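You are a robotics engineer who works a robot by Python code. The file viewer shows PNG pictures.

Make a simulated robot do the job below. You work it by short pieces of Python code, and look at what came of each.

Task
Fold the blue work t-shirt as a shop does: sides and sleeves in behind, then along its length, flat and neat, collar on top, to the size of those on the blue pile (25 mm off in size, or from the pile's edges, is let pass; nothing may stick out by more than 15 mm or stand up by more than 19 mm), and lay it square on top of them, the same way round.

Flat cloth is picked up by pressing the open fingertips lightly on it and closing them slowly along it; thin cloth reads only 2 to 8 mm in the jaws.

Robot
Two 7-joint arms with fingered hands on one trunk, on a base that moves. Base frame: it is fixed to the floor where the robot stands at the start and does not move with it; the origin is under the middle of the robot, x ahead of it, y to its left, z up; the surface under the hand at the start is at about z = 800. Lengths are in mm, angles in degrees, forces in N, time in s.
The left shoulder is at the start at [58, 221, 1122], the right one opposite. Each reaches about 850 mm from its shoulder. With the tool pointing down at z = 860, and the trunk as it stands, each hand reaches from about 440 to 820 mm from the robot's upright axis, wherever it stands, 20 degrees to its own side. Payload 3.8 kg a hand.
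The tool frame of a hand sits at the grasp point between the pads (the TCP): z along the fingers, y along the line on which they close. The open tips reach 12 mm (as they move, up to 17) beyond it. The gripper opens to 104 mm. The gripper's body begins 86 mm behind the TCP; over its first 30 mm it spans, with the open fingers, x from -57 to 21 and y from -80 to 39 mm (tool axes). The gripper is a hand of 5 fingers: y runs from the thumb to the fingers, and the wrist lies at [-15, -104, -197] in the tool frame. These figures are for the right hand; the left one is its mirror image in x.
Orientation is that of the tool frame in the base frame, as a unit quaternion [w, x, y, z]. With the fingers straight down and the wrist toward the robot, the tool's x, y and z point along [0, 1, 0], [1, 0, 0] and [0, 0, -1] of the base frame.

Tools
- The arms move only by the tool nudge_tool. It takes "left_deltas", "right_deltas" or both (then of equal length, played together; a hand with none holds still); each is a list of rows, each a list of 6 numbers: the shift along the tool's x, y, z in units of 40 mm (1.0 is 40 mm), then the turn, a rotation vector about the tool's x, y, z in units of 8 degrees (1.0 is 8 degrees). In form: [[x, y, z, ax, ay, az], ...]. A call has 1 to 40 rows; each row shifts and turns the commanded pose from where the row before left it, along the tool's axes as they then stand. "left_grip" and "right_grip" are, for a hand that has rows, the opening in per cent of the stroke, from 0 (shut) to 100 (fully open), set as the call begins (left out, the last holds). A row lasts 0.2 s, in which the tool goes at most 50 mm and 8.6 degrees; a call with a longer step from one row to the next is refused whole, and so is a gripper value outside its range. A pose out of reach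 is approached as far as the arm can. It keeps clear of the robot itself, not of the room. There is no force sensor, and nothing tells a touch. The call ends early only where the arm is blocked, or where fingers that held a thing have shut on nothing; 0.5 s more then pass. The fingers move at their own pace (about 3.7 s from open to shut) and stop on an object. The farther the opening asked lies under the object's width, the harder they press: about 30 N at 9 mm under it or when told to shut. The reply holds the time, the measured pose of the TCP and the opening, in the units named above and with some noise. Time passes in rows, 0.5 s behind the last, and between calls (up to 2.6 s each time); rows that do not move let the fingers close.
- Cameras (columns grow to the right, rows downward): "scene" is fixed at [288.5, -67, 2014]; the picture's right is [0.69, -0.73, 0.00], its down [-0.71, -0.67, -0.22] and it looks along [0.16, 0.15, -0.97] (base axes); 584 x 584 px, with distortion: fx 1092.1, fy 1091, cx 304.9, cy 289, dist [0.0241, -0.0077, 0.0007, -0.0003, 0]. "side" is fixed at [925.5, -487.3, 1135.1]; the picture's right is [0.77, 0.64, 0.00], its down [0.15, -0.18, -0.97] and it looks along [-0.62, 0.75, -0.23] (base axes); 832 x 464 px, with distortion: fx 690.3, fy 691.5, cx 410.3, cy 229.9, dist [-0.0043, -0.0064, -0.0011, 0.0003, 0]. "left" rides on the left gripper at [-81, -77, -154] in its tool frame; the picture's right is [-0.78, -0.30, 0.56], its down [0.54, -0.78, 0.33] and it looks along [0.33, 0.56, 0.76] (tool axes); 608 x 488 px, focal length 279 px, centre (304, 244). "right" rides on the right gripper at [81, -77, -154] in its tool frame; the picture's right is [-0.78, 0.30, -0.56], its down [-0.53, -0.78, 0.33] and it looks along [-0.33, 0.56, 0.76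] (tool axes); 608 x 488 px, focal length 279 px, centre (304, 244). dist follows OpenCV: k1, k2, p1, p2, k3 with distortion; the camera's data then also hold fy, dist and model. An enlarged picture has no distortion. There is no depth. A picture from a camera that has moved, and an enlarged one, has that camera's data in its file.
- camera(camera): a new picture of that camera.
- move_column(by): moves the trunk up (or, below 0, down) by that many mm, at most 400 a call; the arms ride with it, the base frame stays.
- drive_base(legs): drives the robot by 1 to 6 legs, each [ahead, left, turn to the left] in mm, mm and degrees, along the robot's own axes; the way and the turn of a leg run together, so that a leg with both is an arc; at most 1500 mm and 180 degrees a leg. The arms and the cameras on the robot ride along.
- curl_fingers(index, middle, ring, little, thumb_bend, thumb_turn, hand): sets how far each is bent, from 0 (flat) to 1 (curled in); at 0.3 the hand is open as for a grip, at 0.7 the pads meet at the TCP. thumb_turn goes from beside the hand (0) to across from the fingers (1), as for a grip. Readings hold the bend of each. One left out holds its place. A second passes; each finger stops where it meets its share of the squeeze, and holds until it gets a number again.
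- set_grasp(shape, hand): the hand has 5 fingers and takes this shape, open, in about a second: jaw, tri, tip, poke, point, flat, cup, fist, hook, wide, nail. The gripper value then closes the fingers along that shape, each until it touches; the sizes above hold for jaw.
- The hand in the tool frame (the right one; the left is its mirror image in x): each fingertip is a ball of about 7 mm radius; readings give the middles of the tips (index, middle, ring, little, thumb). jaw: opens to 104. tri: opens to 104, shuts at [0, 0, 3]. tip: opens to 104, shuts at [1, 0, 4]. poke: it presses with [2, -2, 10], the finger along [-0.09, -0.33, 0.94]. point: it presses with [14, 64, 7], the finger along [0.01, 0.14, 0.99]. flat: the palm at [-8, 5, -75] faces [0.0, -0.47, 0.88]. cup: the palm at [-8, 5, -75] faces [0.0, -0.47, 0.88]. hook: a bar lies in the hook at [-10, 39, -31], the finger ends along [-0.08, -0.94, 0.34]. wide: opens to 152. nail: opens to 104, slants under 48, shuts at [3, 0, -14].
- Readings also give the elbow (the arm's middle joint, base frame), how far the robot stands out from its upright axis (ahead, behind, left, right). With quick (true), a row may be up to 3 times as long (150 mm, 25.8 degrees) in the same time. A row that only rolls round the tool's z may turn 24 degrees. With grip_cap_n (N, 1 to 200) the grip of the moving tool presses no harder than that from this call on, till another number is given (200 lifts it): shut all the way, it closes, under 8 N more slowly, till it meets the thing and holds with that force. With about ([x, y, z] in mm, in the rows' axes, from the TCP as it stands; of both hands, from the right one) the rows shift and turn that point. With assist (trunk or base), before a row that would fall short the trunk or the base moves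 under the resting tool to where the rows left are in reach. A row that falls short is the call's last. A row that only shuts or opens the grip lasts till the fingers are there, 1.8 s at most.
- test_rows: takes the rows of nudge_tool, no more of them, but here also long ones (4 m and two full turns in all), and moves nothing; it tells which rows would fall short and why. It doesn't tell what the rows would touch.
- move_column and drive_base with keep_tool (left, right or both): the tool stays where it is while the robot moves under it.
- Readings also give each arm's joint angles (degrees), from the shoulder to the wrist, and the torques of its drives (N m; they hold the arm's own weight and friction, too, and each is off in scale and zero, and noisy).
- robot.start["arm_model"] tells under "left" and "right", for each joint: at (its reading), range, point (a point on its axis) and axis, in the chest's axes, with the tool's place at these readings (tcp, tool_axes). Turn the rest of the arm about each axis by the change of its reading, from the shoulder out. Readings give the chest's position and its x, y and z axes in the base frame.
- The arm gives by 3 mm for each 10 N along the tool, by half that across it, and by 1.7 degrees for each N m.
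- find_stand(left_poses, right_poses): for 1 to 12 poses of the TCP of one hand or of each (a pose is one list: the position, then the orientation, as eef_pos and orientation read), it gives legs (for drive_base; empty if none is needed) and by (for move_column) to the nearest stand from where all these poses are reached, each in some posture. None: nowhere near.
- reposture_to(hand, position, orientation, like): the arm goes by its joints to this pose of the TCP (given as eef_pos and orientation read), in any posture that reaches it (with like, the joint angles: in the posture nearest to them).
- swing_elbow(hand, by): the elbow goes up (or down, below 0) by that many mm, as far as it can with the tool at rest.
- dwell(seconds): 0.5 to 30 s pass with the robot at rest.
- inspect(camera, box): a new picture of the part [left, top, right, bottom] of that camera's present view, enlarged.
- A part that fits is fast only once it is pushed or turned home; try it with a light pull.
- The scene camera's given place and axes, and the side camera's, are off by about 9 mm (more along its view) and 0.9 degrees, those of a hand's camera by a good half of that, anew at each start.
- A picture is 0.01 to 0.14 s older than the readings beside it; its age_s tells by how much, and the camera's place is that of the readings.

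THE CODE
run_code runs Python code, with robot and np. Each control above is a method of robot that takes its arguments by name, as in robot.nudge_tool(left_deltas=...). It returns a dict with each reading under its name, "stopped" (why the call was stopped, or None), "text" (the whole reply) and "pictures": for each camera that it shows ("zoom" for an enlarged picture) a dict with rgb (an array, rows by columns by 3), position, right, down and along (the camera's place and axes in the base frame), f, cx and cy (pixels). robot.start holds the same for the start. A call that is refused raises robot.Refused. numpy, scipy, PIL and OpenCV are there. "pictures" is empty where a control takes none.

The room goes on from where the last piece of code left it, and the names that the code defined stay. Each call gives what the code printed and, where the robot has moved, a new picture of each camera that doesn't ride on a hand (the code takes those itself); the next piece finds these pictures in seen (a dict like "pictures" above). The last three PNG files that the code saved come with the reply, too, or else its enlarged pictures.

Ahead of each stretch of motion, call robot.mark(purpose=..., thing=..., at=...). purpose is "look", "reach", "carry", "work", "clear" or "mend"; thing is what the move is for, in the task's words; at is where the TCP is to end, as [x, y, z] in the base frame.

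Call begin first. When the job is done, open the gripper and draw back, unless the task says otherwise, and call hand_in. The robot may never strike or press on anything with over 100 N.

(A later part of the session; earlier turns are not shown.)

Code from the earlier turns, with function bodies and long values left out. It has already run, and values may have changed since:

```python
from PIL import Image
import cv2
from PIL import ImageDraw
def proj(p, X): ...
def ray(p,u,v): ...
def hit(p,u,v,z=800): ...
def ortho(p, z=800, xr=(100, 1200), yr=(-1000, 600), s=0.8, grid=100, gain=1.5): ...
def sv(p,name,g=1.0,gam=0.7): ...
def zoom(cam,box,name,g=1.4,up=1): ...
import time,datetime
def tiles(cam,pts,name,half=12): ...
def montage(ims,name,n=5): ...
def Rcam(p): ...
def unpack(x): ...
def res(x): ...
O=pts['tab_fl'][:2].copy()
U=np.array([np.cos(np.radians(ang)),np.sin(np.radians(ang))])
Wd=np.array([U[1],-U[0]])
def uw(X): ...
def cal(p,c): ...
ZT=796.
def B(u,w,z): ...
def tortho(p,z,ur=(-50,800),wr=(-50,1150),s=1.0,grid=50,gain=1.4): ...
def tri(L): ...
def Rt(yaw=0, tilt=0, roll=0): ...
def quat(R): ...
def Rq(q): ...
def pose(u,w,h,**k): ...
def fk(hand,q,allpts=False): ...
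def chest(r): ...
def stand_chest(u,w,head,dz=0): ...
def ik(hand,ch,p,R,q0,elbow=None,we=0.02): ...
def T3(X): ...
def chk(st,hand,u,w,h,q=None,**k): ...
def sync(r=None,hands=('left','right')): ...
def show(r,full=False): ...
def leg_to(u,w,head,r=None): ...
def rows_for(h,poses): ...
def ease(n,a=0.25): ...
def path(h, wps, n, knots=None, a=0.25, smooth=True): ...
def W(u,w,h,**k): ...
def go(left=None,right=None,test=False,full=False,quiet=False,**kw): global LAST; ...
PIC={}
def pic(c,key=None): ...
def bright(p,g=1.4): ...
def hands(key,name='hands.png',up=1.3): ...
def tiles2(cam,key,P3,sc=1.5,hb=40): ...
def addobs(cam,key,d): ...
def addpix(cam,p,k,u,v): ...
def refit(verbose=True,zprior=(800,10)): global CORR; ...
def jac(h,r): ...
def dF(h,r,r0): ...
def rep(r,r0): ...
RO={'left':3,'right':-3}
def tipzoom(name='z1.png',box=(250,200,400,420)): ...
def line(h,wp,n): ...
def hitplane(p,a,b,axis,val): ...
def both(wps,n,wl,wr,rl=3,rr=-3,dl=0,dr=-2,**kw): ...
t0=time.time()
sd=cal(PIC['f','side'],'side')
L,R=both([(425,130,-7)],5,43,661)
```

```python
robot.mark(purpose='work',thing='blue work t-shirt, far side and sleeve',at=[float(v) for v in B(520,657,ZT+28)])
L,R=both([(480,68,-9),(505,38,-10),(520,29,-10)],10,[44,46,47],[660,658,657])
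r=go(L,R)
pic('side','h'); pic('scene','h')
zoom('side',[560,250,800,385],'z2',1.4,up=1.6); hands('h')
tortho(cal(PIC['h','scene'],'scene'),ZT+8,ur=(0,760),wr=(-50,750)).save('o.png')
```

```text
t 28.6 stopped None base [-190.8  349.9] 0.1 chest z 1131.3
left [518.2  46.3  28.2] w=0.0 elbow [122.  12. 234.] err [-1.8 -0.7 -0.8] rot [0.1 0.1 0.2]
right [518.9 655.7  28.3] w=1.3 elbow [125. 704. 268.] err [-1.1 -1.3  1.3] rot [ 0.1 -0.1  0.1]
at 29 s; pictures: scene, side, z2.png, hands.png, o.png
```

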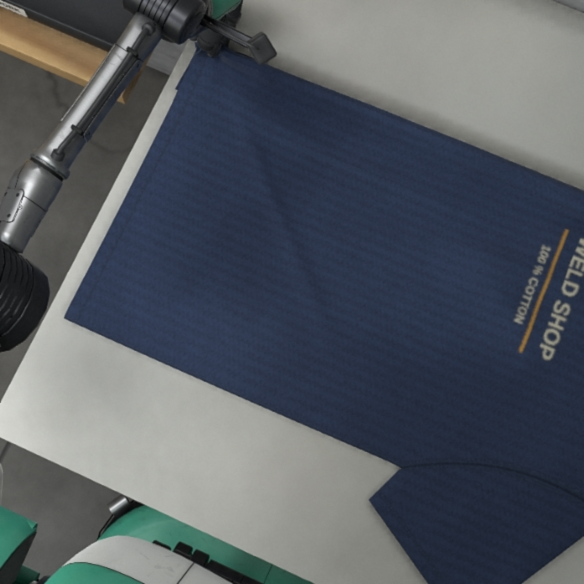

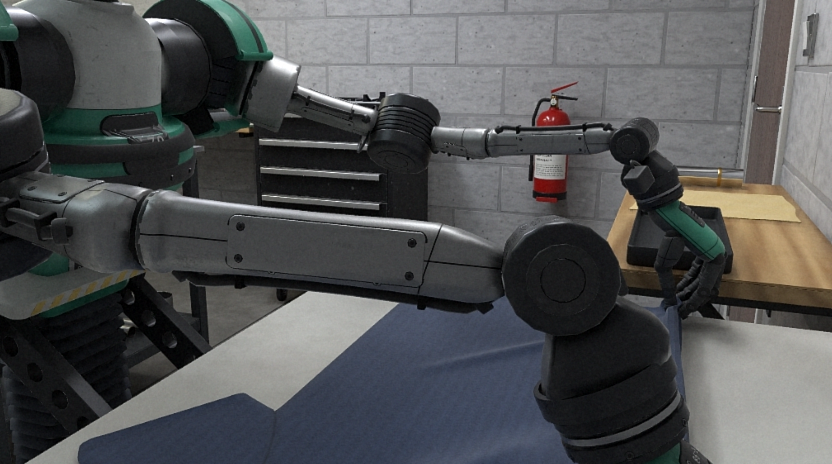

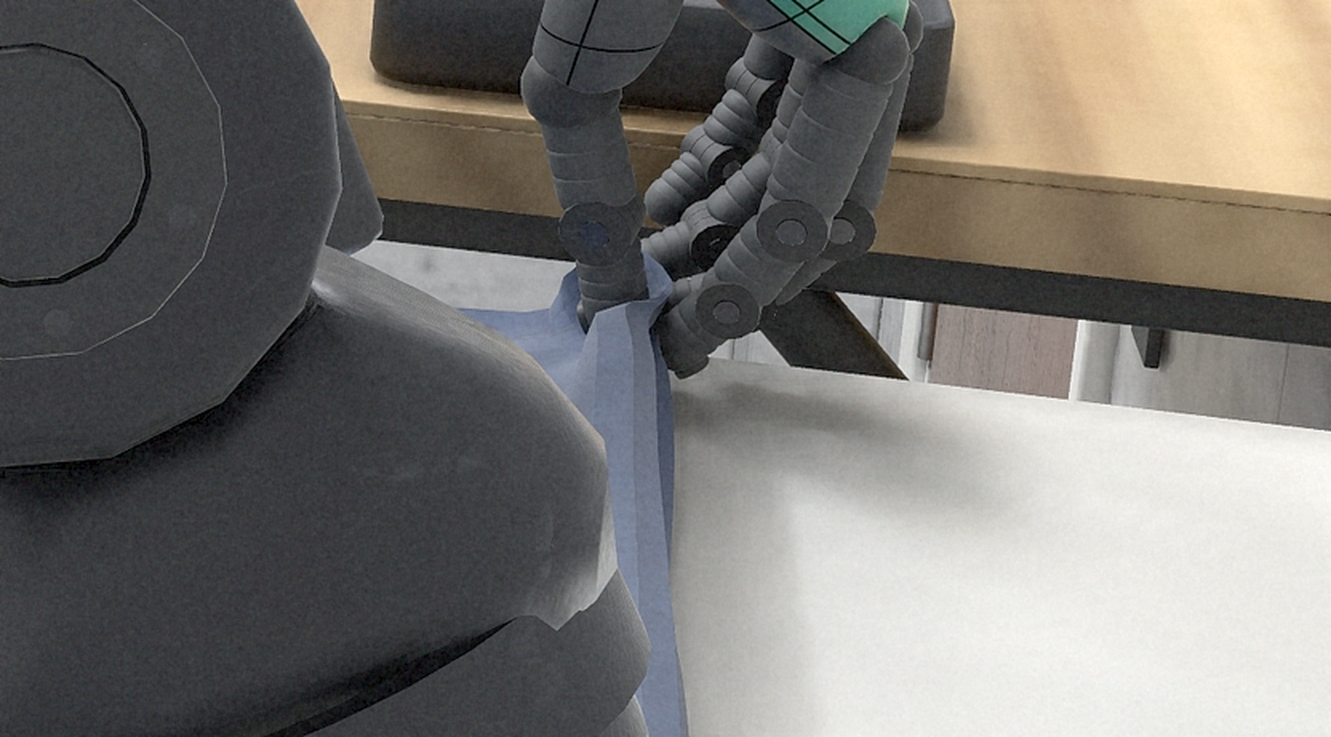

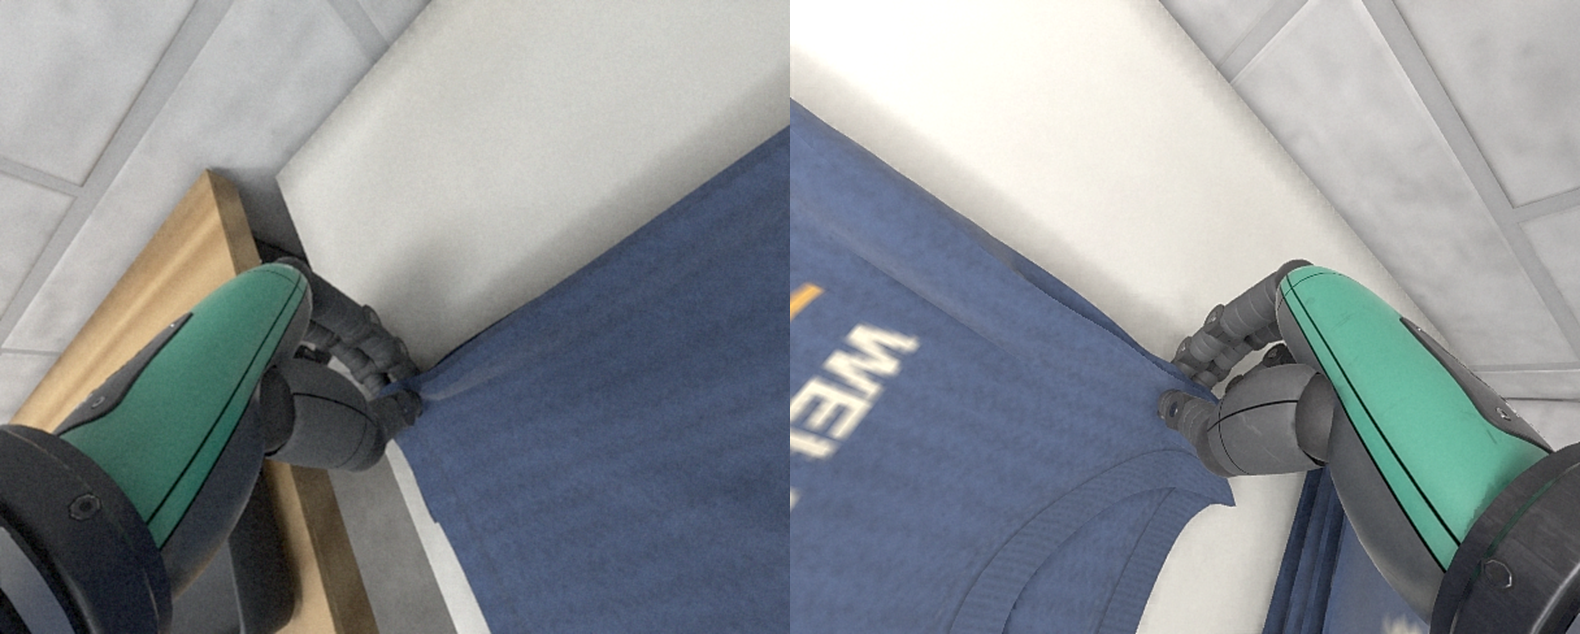

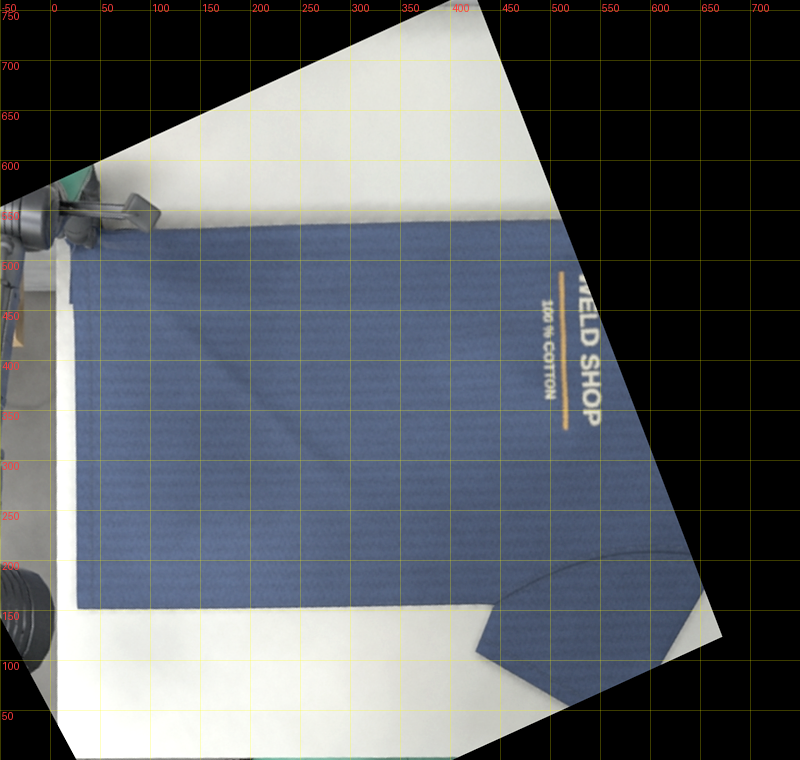

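```python
robot.mark(purpose='clear',thing='blue work t-shirt, far fold',at=[float(v) for v in B(550,657,ZT+33)])
L=line('left',W(550,47,34,roll=3,tilt=0),8); R=line('right',W(550,657,32,roll=-3,tilt=0),8)
r=go(L,R,left_grip=50,right_grip=50)
pic('side','i'); pic('scene','i')
zoom('side',[560,250,800,385],'z2',1.4,up=1.6); hands('i')
tortho(cal(PIC['i','scene'],'scene'),ZT+8,ur=(0,760),wr=(-50,750)).save('o.png')
```

```text
t 30.9 stopped None base [-190.8  349.9] 0.1 chest z 1131.2
left [547.8  46.4  33.8] w=51.9 elbow [116.   7. 225.] err [-2.2 -0.6 -0.2] rot [ 0.3 -0.1 -0.3]
right [549.1 656.1  33.8] w=52.1 elbow [121. 710. 264.] err [-0.9 -0.9  1.8] rot [ 0.1 -0.3  0.3]
at 31 s; pictures: scene, side, z2.png, hands.png, o.png
```

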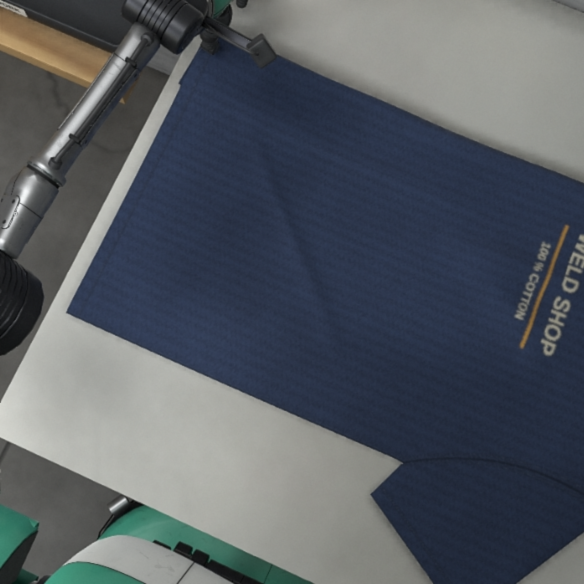

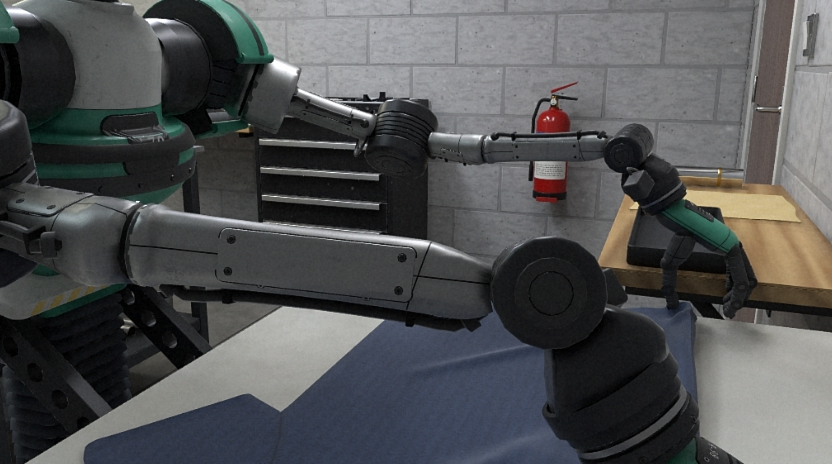

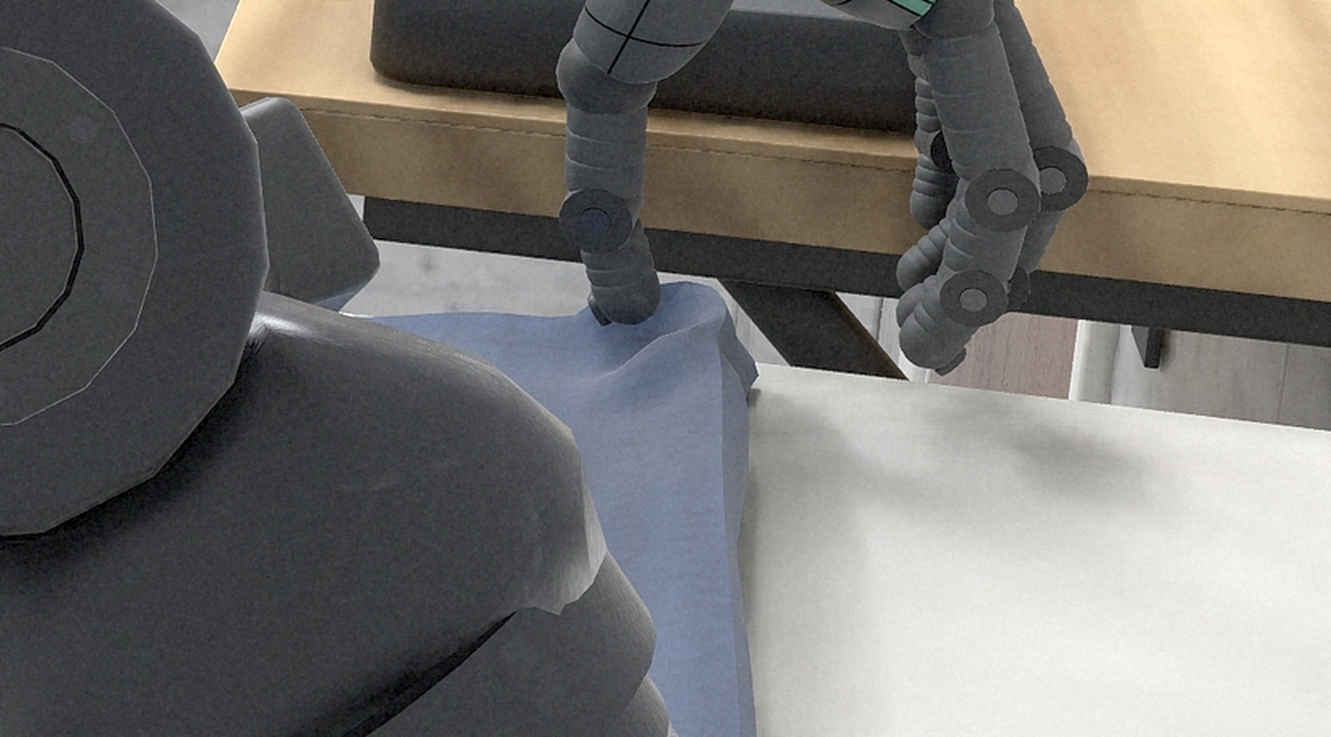

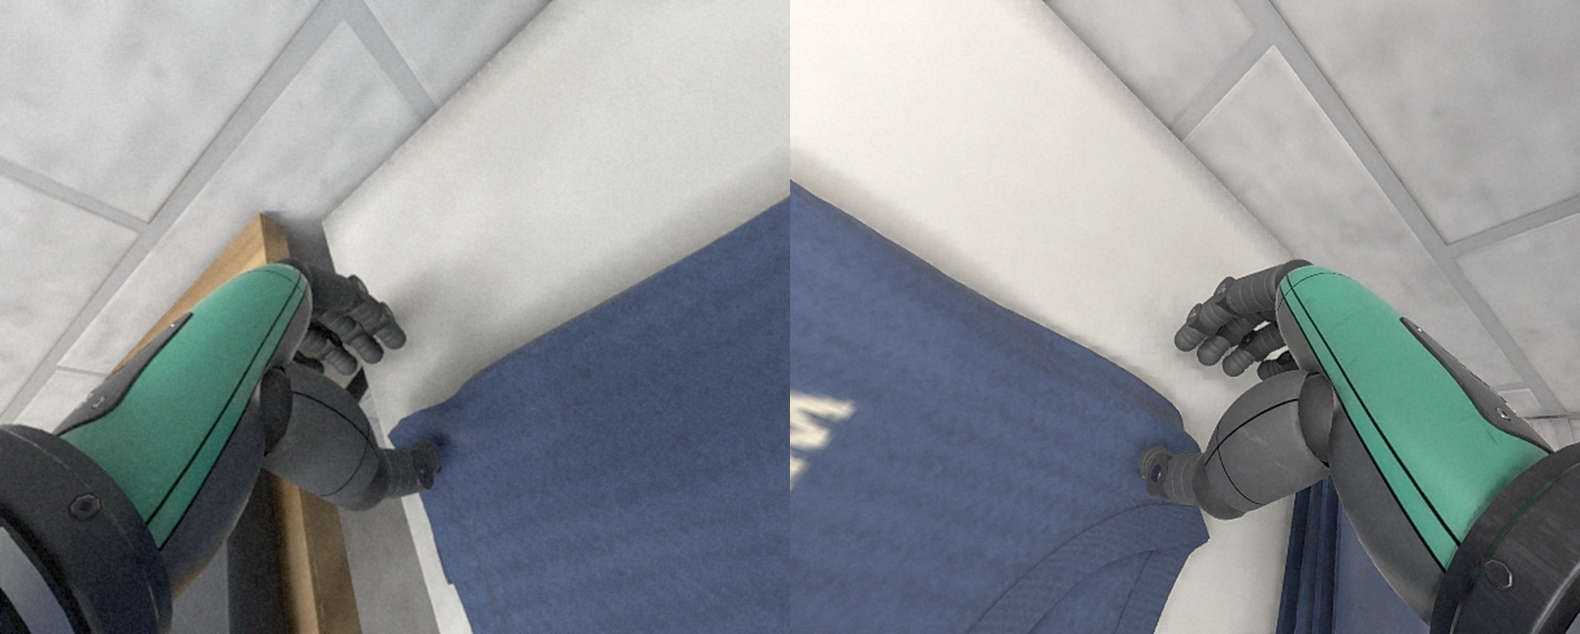

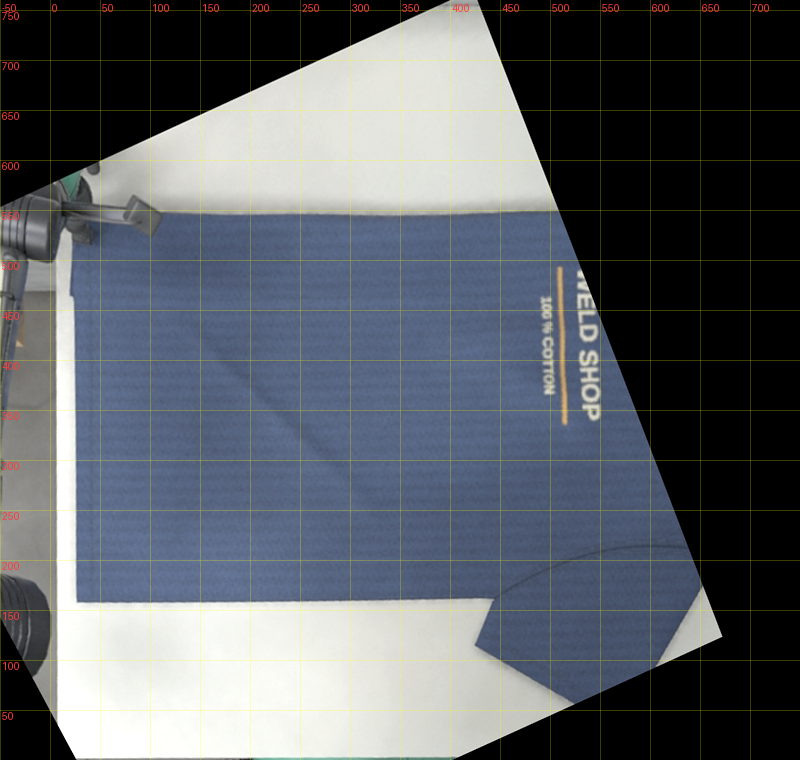

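```python
robot.mark(purpose='reach',thing='blue work t-shirt, near fold line at hem and shoulder',at=[float(v) for v in B(280,655,ZT+18)])
L,R=both([(546,70,0),(400,120,0)],9,[48,52],[656,654],dr=-1)
r=go(L,R,left_grip=60,right_grip=60)
pic('side','j'); pic('scene','j')
zoom('side',[480,260,800,464],'z2',1.4,up=1.6); hands('j')
tortho(cal(PIC['j','scene'],'scene'),ZT+8,ur=(0,760),wr=(-50,750)).save('o.png')
```

```text
t 33.2 stopped None base [-190.8  349.9] 0.1 chest z 1128.7
left [398.5  51.3 119.8] w=59.5 elbow [  16. -110.  236.] err [-1.5 -0.7 -0.2] rot [-0.1  0.   0.1]
right [398.6 652.4 120.5] w=61.0 elbow [ 12. 827. 300.] err [-1.4 -1.6  1.5] rot [ 0.1 -0.   0.3]
at 33 s; pictures: scene, side, z2.png, hands.png, o.png
```

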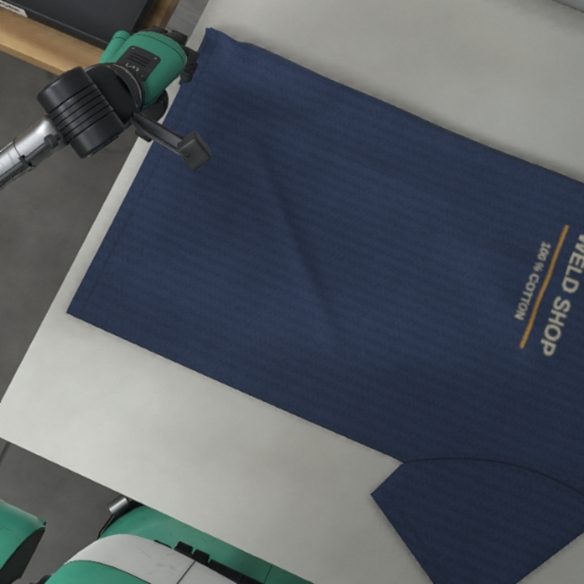

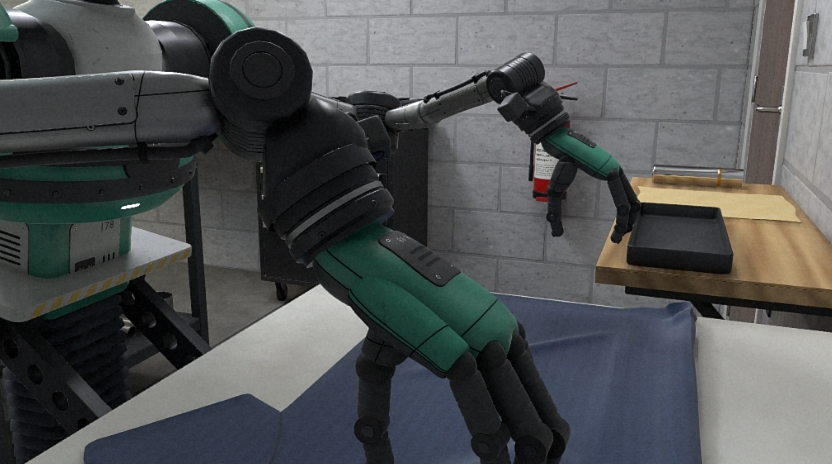

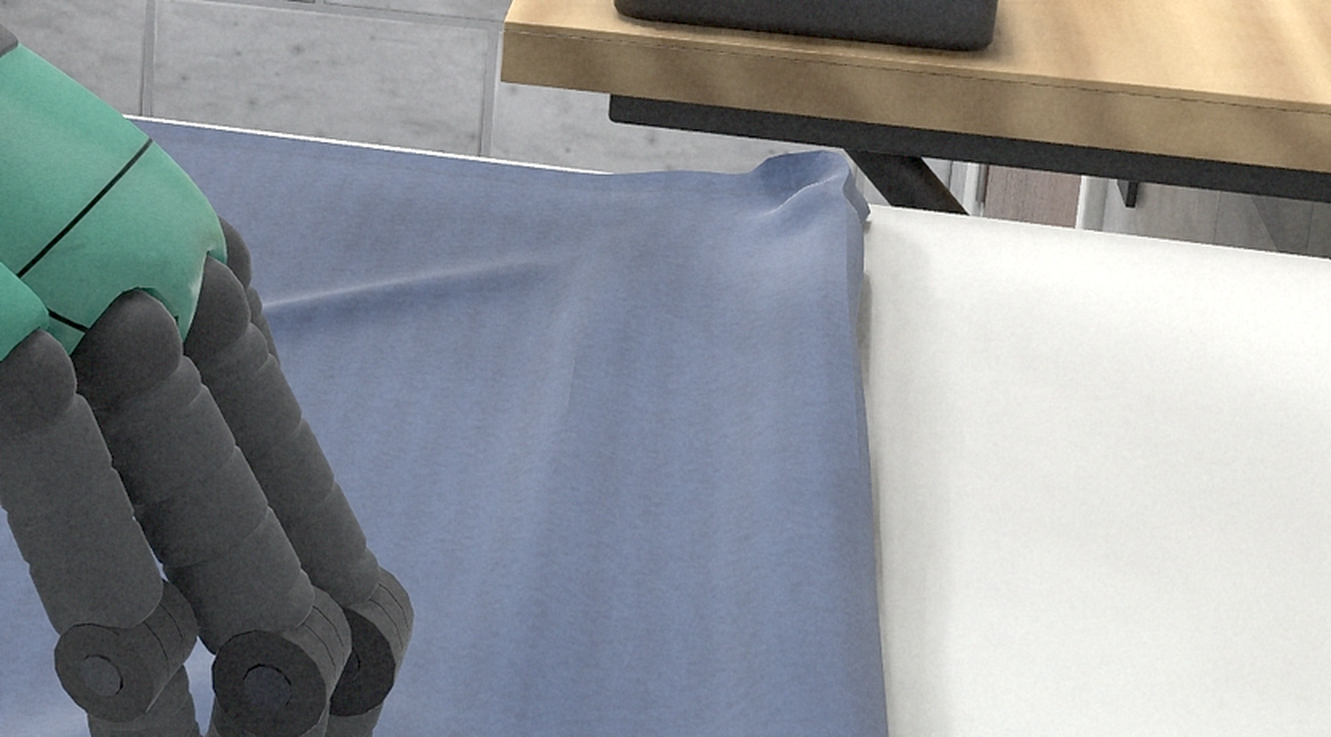

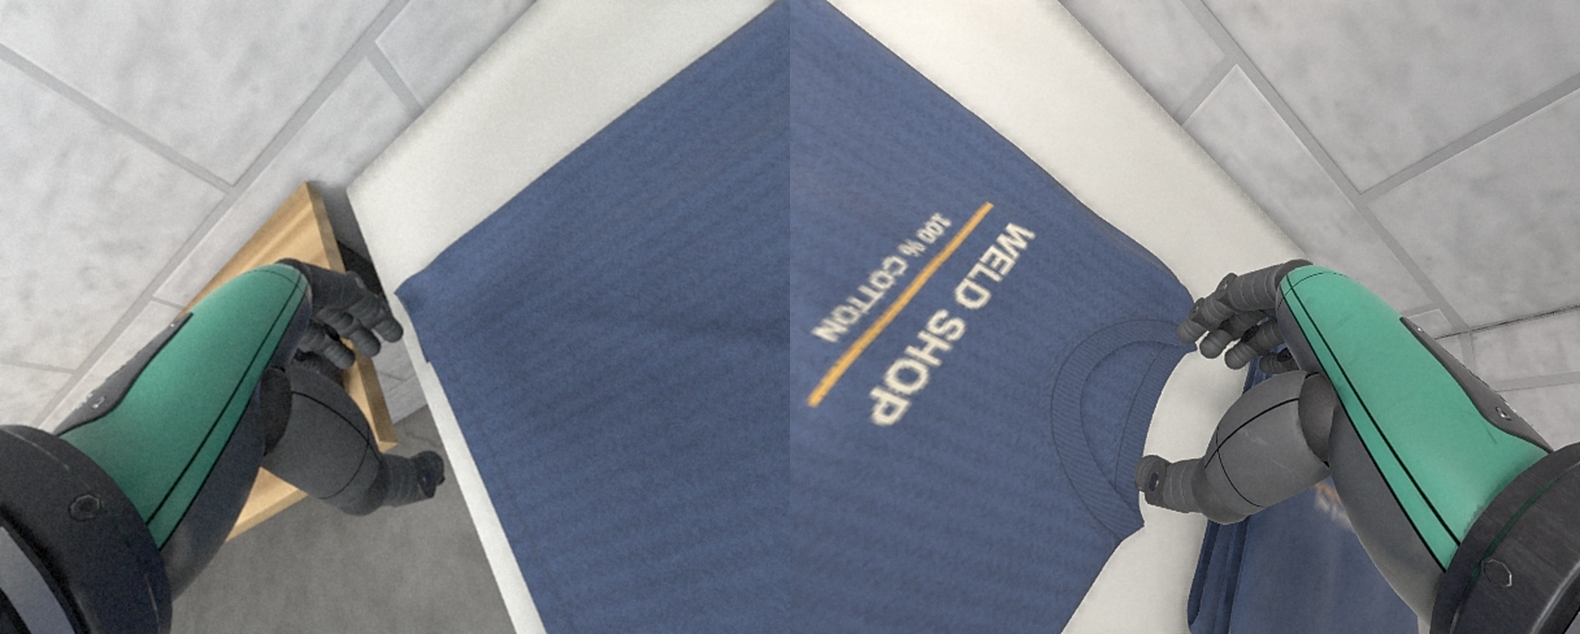

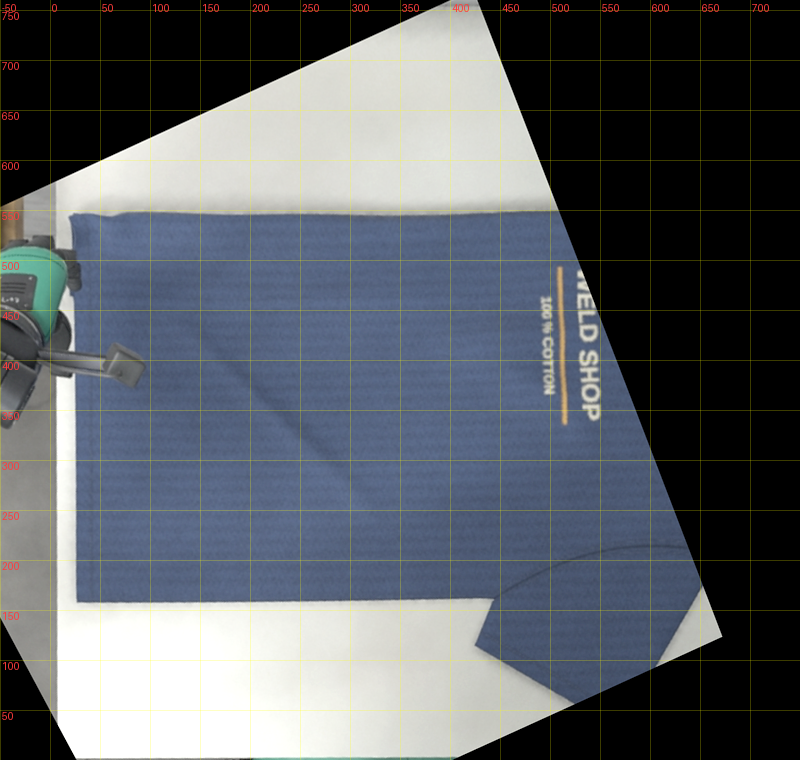

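```python
from scipy import ndimage as ndi
def grab(cam,ur,wr,h=10,tile=150,reps=1):
    # enlarged pictures that cover a patch of the table
    p=cal(pic(cam),cam); H_,W_=p['rgb'].shape[:2]
    g=np.array([B(u,w,ZT+h) for u in np.linspace(*ur,12) for w in np.linspace(*wr,12)]); uv,d=proj(p,g); uv=uv[d>0]
    a=W_/H_; tw=tile*a; th=tile; S=set()
    for x,y in uv:
        if -10<=x<W_+10 and -10<=y<H_+10: S.add((int(np.clip(x,0,W_-1)//(tw*0.85)),int(np.clip(y,0,H_-1)//(th*0.85))))
    out=[]
    for i,j in S:
        x0=min(int(i*tw*0.85),W_-int(tw)); y0=min(int(j*th*0.85),H_-int(th))
        zs=[robot.inspect(camera=cam,box=[x0,y0,x0+int(tw),y0+int(th)])['pictures']['zoom'] for _ in range(reps)]
        z=cal(zs[0],cam); z['g']=np.mean([q['rgb'].astype('f4').mean(2) for q in zs],0); z['rgbf']=zs[0]['rgb']; out.append(z)
    return out
def warp(tl,XYZ):
    acc=np.zeros(XYZ.shape[:2],'f4'); wt=np.zeros_like(acc)
    for z in tl:
        uv,d=proj(z,XYZ); u=uv[...,0].astype('f4'); v=uv[...,1].astype('f4'); H_,W_=z['g'].shape
        m=np.clip(np.minimum(np.minimum(u,W_-1-u),np.minimum(v,H_-1-v))/25,0,1)*(d>0)
        if m.max()==0: continue
        if 'hp' not in z:
            l=np.log(z['g']+3); z['hp']=cv2.GaussianBlur(l,(0,0),1.0)
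        acc+=m*cv2.remap(z['hp'],u-0.0,v-0.0,cv2.INTER_LINEAR); wt+=m
    return acc/np.maximum(wt,1e-6), wt>0.05
def sweep(views,ur,wr,hs,s=1.0,win=9,lo=1.0,hi=5.0):
    us=ur[1]-np.arange(int((ur[1]-ur[0])*s))/s; ws=wr[0]+np.arange(int((wr[1]-wr[0])*s))/s
    Wg,Ug=np.meshgrid(ws,us); XY=O+Ug[...,None]*U+Wg[...,None]*Wd; sc=[]
    for h in hs:
        XYZ=np.concatenate([XY,np.full(Ug.shape+(1,),ZT+h)],-1); I=[]
        for tl in views:
            a,m=warp(tl,XYZ); a=cv2.GaussianBlur(a,(0,0),lo*s)-cv2.GaussianBlur(a,(0,0),hi*s)
            m=ndi.binary_erosion(m,iterations=int(8*s),border_value=1)
            a=a/np.sqrt(cv2.GaussianBlur(a*a,(0,0),5*s)+1e-7); I.append(a*m)
        t=0
        for i in range(len(I)):
            for j in range(i): t=t+cv2.GaussianBlur(I[i]*I[j],(0,0),win*s)
        sc.append(t)
    sc=np.array(sc); return np.array(hs)[sc.argmax(0)],sc.max(0),I
def showh(hm,q,ur,wr,s=1.0,lo=0,hi=40,qmin=0.15,up=2,name='h.png'):
    im=cv2.applyColorMap((255*np.clip((hm-lo)/(hi-lo),0,1)).astype('u1'),cv2.COLORMAP_TURBO)[...,::-1].copy(); im[q<qmin]=40
    I=Image.fromarray(im).resize((im.shape[1]*up,im.shape[0]*up),Image.NEAREST); D=ImageDraw.Draw(I,'RGBA')
    for u in np.arange(np.ceil(ur[0]/25)*25,ur[1],25):
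        for w in np.arange(np.ceil(wr[0]/25)*25,wr[1],25):
            i,j=int((ur[1]-u)*s),int((w-wr[0])*s)
            if i<hm.shape[0] and q[i,j]>qmin: D.text((j*up-5,i*up-5),f'{hm[i,j]:.0f}',fill=(0,0,0,255))
    for u in np.arange(np.ceil(ur[0]/50)*50,ur[1],50): D.text((0,(ur[1]-u)*s*up-5),str(int(u)),fill=(255,255,255,255))
    for w in np.arange(np.ceil(wr[0]/50)*50,wr[1],50): D.text(((w-wr[0])*s*up-8,0),str(int(w)),fill=(255,255,255,255))
    I.save(name); return I
t0=time.time()
ur=(140,580); wr=(0,740)
V={c:grab(c,ur,wr) for c in ('scene','left','right')}; print({c:len(v) for c,v in V.items()},time.time()-t0)
hm,q,I=sweep(list(V.values()),ur,wr,np.arange(0,36,1.5),s=0.7); print(time.time()-t0)
showh(hm,q,ur,wr,s=0.7,up=3)
```

```text
{'scene': 20, 'left': 10, 'right': 10} 16.46455144882202
20.553564071655273
at 33 s; pictures: h.png
```

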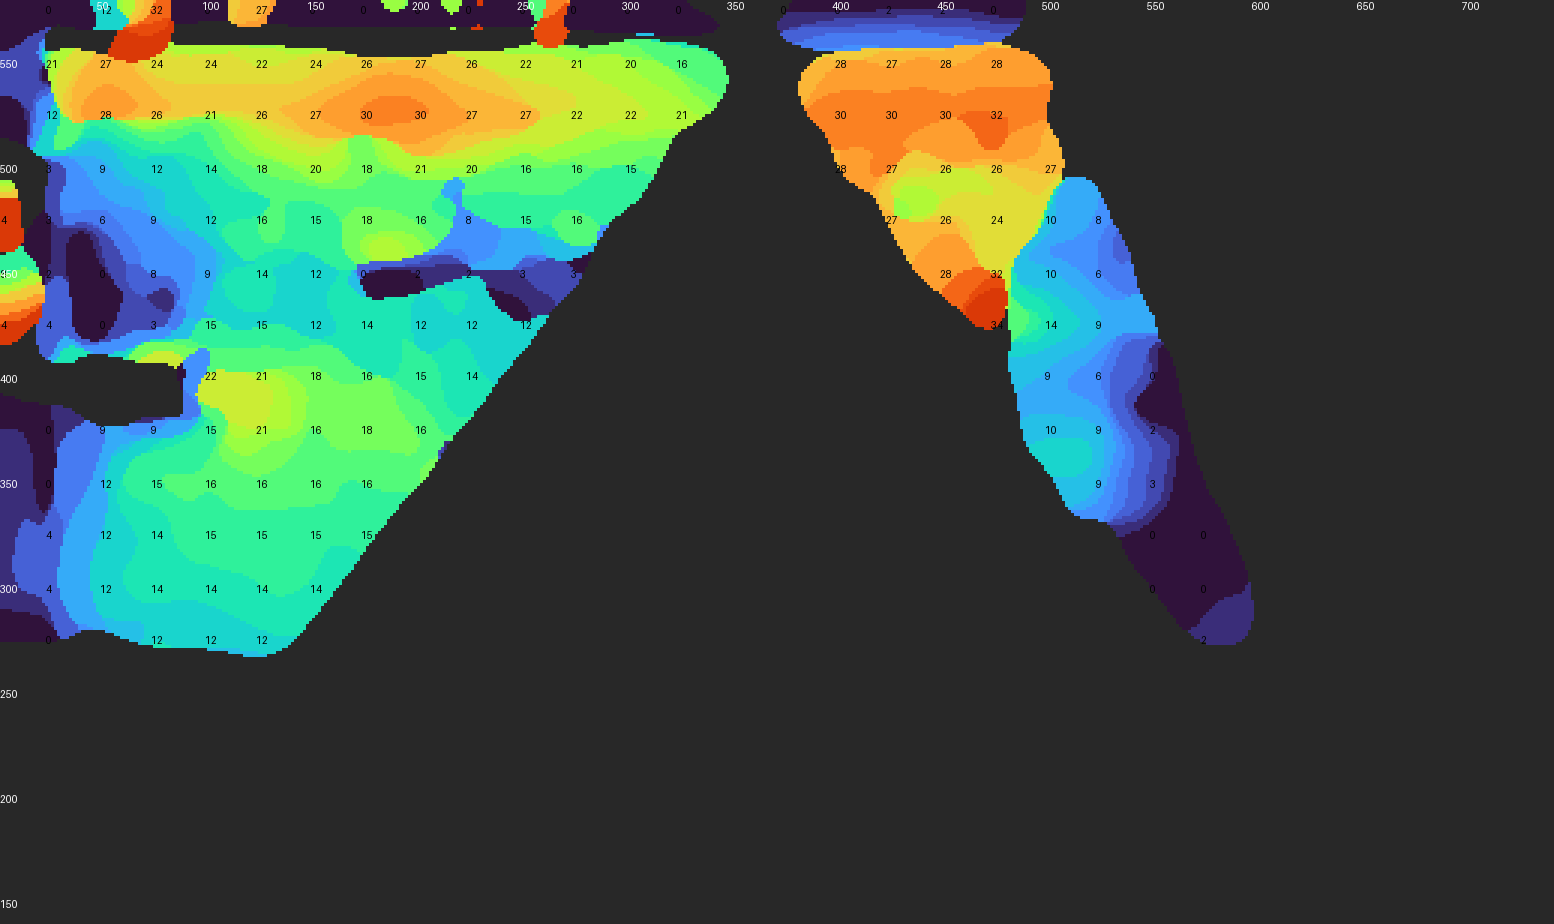

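```python
UN={'left':272.,'right':277.}; WP={'left':54,'right':656}
robot.mark(purpose='reach',thing='blue work t-shirt, near fold line at hem and shoulder',at=[float(v) for v in B(277,656,ZT+18)])
a={h:path(h,[W(UN[h]+15,WP[h],62,roll=RO[h],tilt=0.8),W(UN[h],WP[h],25,roll=RO[h],tilt=0.8)],9) for h in UN}
r0=go(left_grip=66,right_grip=66,quiet=True,**a); rep(r0,r0)
pic('left','k'); pic('right','k')
montage([tortho(cal(PIC['k','left'],'left'),ZT+8,ur=(130,450),wr=(-20,300),s=2,grid=25),tortho(cal(PIC['k','right'],'right'),ZT+8,ur=(130,450),wr=(450,770),s=2,grid=25)],'o.png',2)
```

```text
left  cmd h 25.0 pos [270.4  54.1  24.9] w 66.4 F [ 0.  0.  0. -0.] tq [7.86, 7.27, 7.36, 1.79, -0.53, 0.43, -0.09] tipz [4.4 4.2 0.6 2.9] tipy [ 41.3  41.1  40.4 -42.1]
  right cmd h 25.0 pos [275.4 653.9  26.4] w 67.5 F [ 0.  0.  0. -0.] tq [7.18, 3.09, 7.62, 1.35, -0.54, -0.2, 0.04] tipz [ 3.4  3.8 -0.2  4.3] tipy [ 40.6  40.9  42.2 -41.6]
at 35 s; pictures: scene, side, o.png
```

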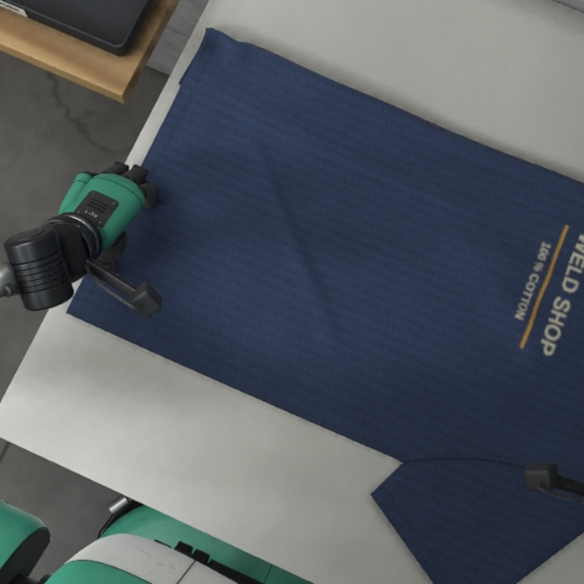

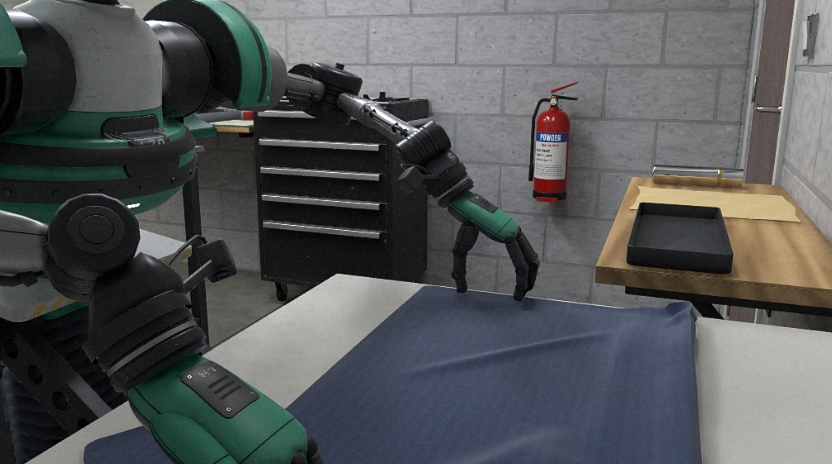

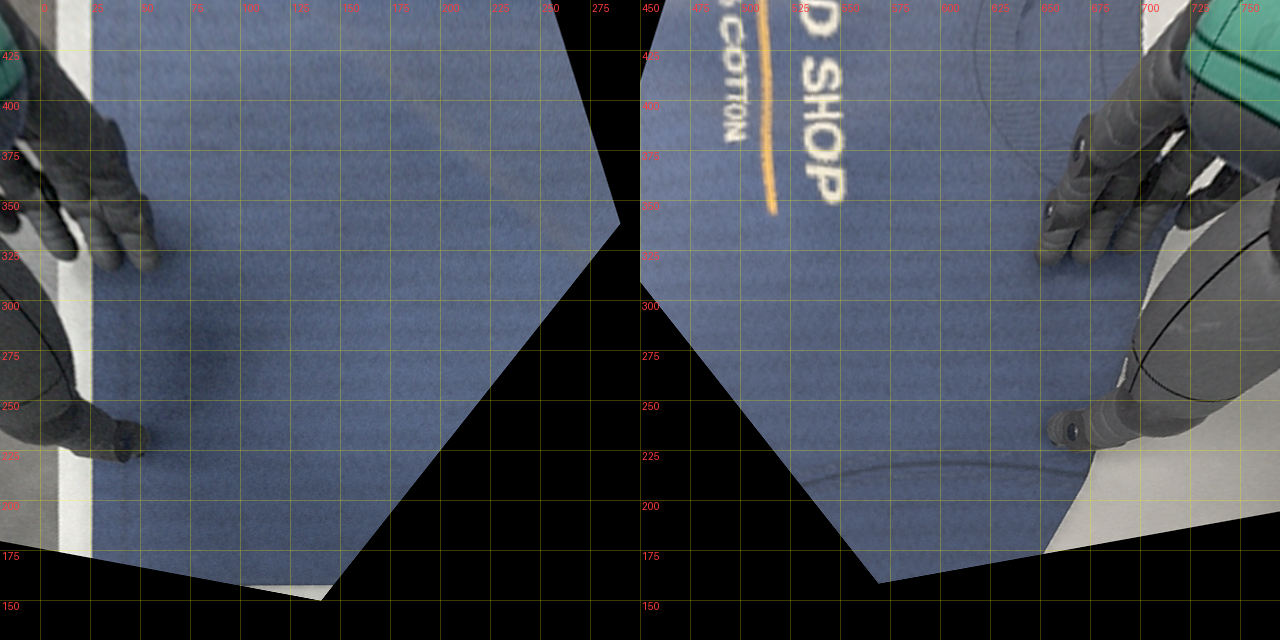

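```python
UN['right']=281.; WP['right']=660
def touch(H,mk,r0,thr=2.8,step=1.5,nmax=6,first=None):
    done={h:False for h in H}
    for i in range(nmax):
        a={}
        for h in H:
            if not done[h]:
                if i: H[h]-=step
                a[h]=line(h,mk(h,H[h]),first) if (i==0 and first) else [mk(h,H[h])]
        if not a: break
        r=go(quiet=True,**a); print(i); rep(r,r0)
        for h in a:
            if dF(h,r,r0)[3]>thr: done[h]=True
    return r
H={'left':17.,'right':16.}
r=touch(H,lambda h,z:W(UN[h],WP[h],z,roll=RO[h],tilt=0.8),r0,first=3)
tipzoom()
```

```text
0
  left  cmd h 17.0 pos [270.1  53.2  17.9] w 66.5 F [1.3 0.2 2.2 3.8] tq [6.95, 7.16, 6.17, 1.59, -0.2, 0.12, -0.13] tipz [4.4 4.2 0.6 2.9] tipy [ 41.3  41.1  40.4 -42.1]
  right cmd h 16.0 pos [279.6 658.1  18.9] w 67.8 F [-0.4 -0.5  2.9  2.7] tq [6.38, 4.4, 6.47, 0.67, -0.38, -0.07, -0.04] tipz [ 3.4  3.8 -0.2  4.3] tipy [ 40.6  40.9  42.2 -41.6]
1
  left  cmd h 17.0 pos [269.9  53.3  18.7] w 72.7 F [0.7 0.1 3.2 4. ] tq [6.77, 7.25, 5.8, 1.49, -0.21, 0.15, -0.12] tipz [5.4 4.2 0.6 3.7] tipy [ 40.9  41.1  40.4 -41.9]
  right cmd h 14.5 pos [279.5 658.   18.7] w 68.0 F [ 0.1 -0.1  3.2  3.4] tq [6.2, 3.63, 6.2, 0.97, -0.26, -0.05, -0.06] tipz [ 3.4  3.8 -0.2  4.3] tipy [ 40.6  40.9  42.2 -41.6]
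at 37 s; pictures: scene, side, z1.png
```

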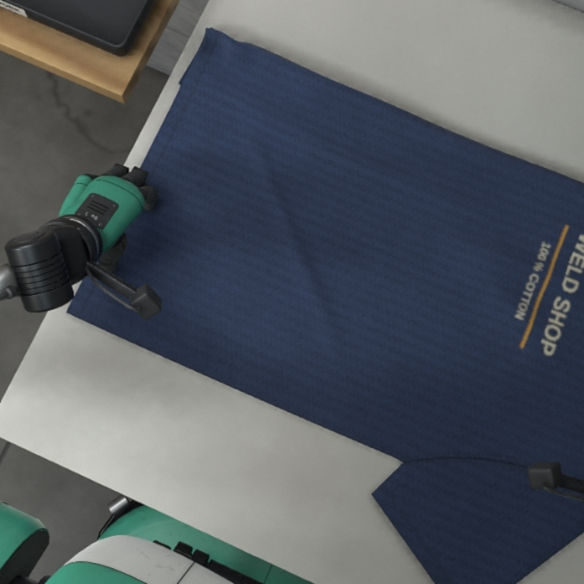

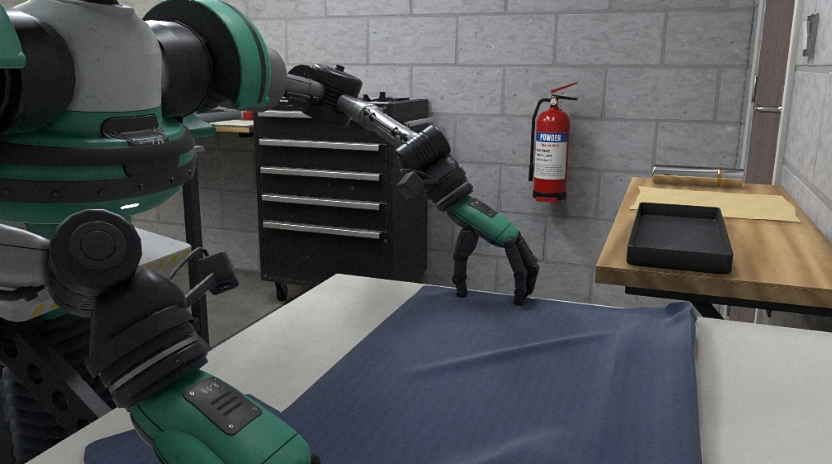

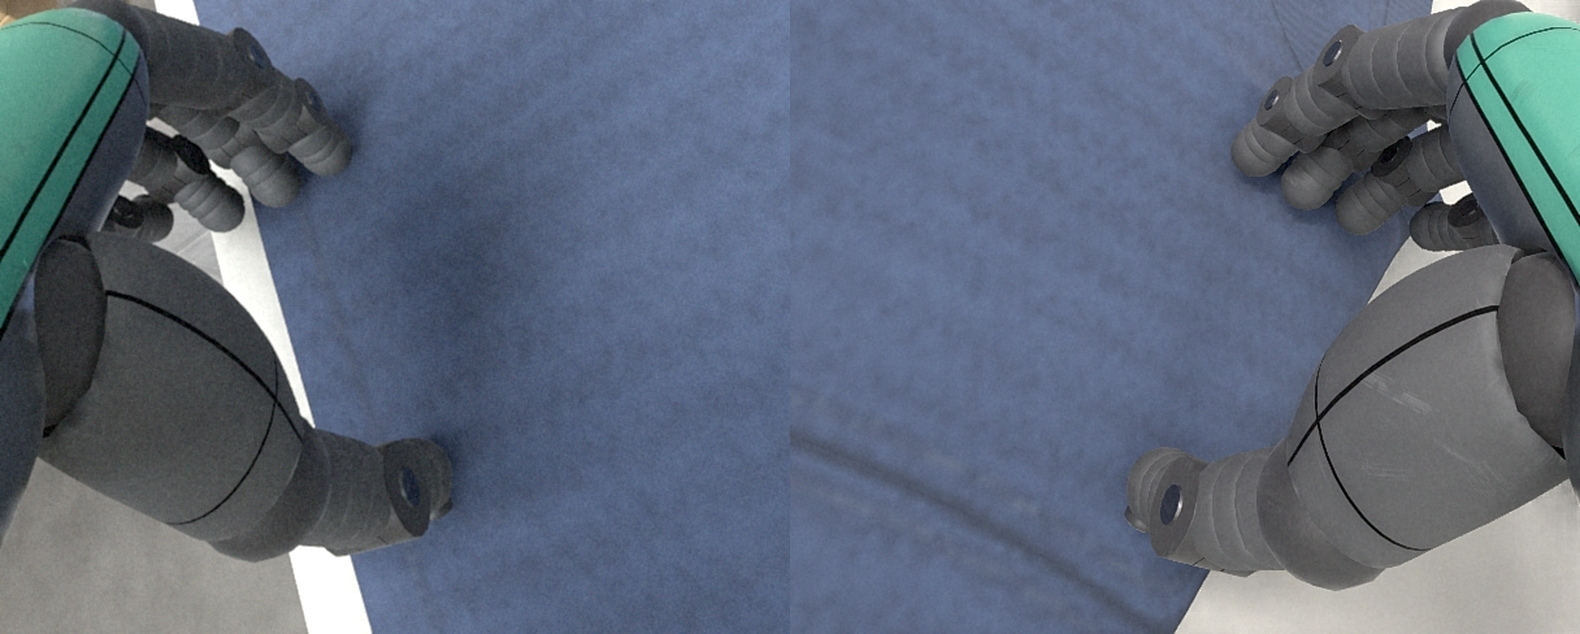

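```python
H['left']=16.2
a={h:line(h,W(UN[h]+24,WP[h],H[h]+0.2,roll=RO[h],tilt=0.8),7) for h in H}
r=go(quiet=True,left_grip=33,right_grip=33,**a); rep(r,r0)
a={h:line(h,W(UN[h]+28,WP[h],H[h]+0.8,roll=RO[h],tilt=0.8),5) for h in H}
r=go(quiet=True,left_grip=0,right_grip=0,**a); rep(r,r0)
tipzoom(box=(250,180,440,420)); zoom('side',[440,250,580,328],'z2')
tortho(cal(pic('scene','l'),'scene'),ZT+8,ur=(0,760),wr=(-50,750)).save('o.png')
```

```text
left  cmd h 16.4 pos [293.6  53.9  17.8] w 16.9 F [-0.4  0.3  2.2  1.9] tq [7.37, 7.43, 6.16, 1.51, -0.51, 0.27, -0.08] tipz [2.8 3.7 0.8 1.7] tipy [ 13.7  13.9  10.2 -13.7]
  right cmd h 14.7 pos [303.4 658.9  18. ] w 20.2 F [ 1.7 -0.2 -0.5  1.5] tq [7.66, 3.83, 6.86, 1.63, -0.39, -0.05, -0.03] tipz [3.4 2.1 0.5 0.4] tipy [ 11.6  13.8  11.4 -12. ]
  left  cmd h 17.0 pos [297.7  52.7  18.3] w 4.3 F [ 1.1 -0.6  1.3  2.3] tq [7.72, 7.27, 6.22, 2.0, -0.21, 0.32, -0.06] tipz [4.2 4.  0.7 0.7] tipy [ 9.9  8.8  4.7 -5.1]
  right cmd h 15.3 pos [307.2 658.1  19.6] w 3.4 F [ 1.  -0.3  1.2  2.5] tq [7.08, 3.49, 6.52, 1.27, -0.35, 0.02, -0.01] tipz [ 4.1  4.4 -0.2  0.3] tipy [ 8.8  7.4  3.1 -6.9]
at 41 s; pictures: scene, side, z1.png, z2.png, o.png
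```

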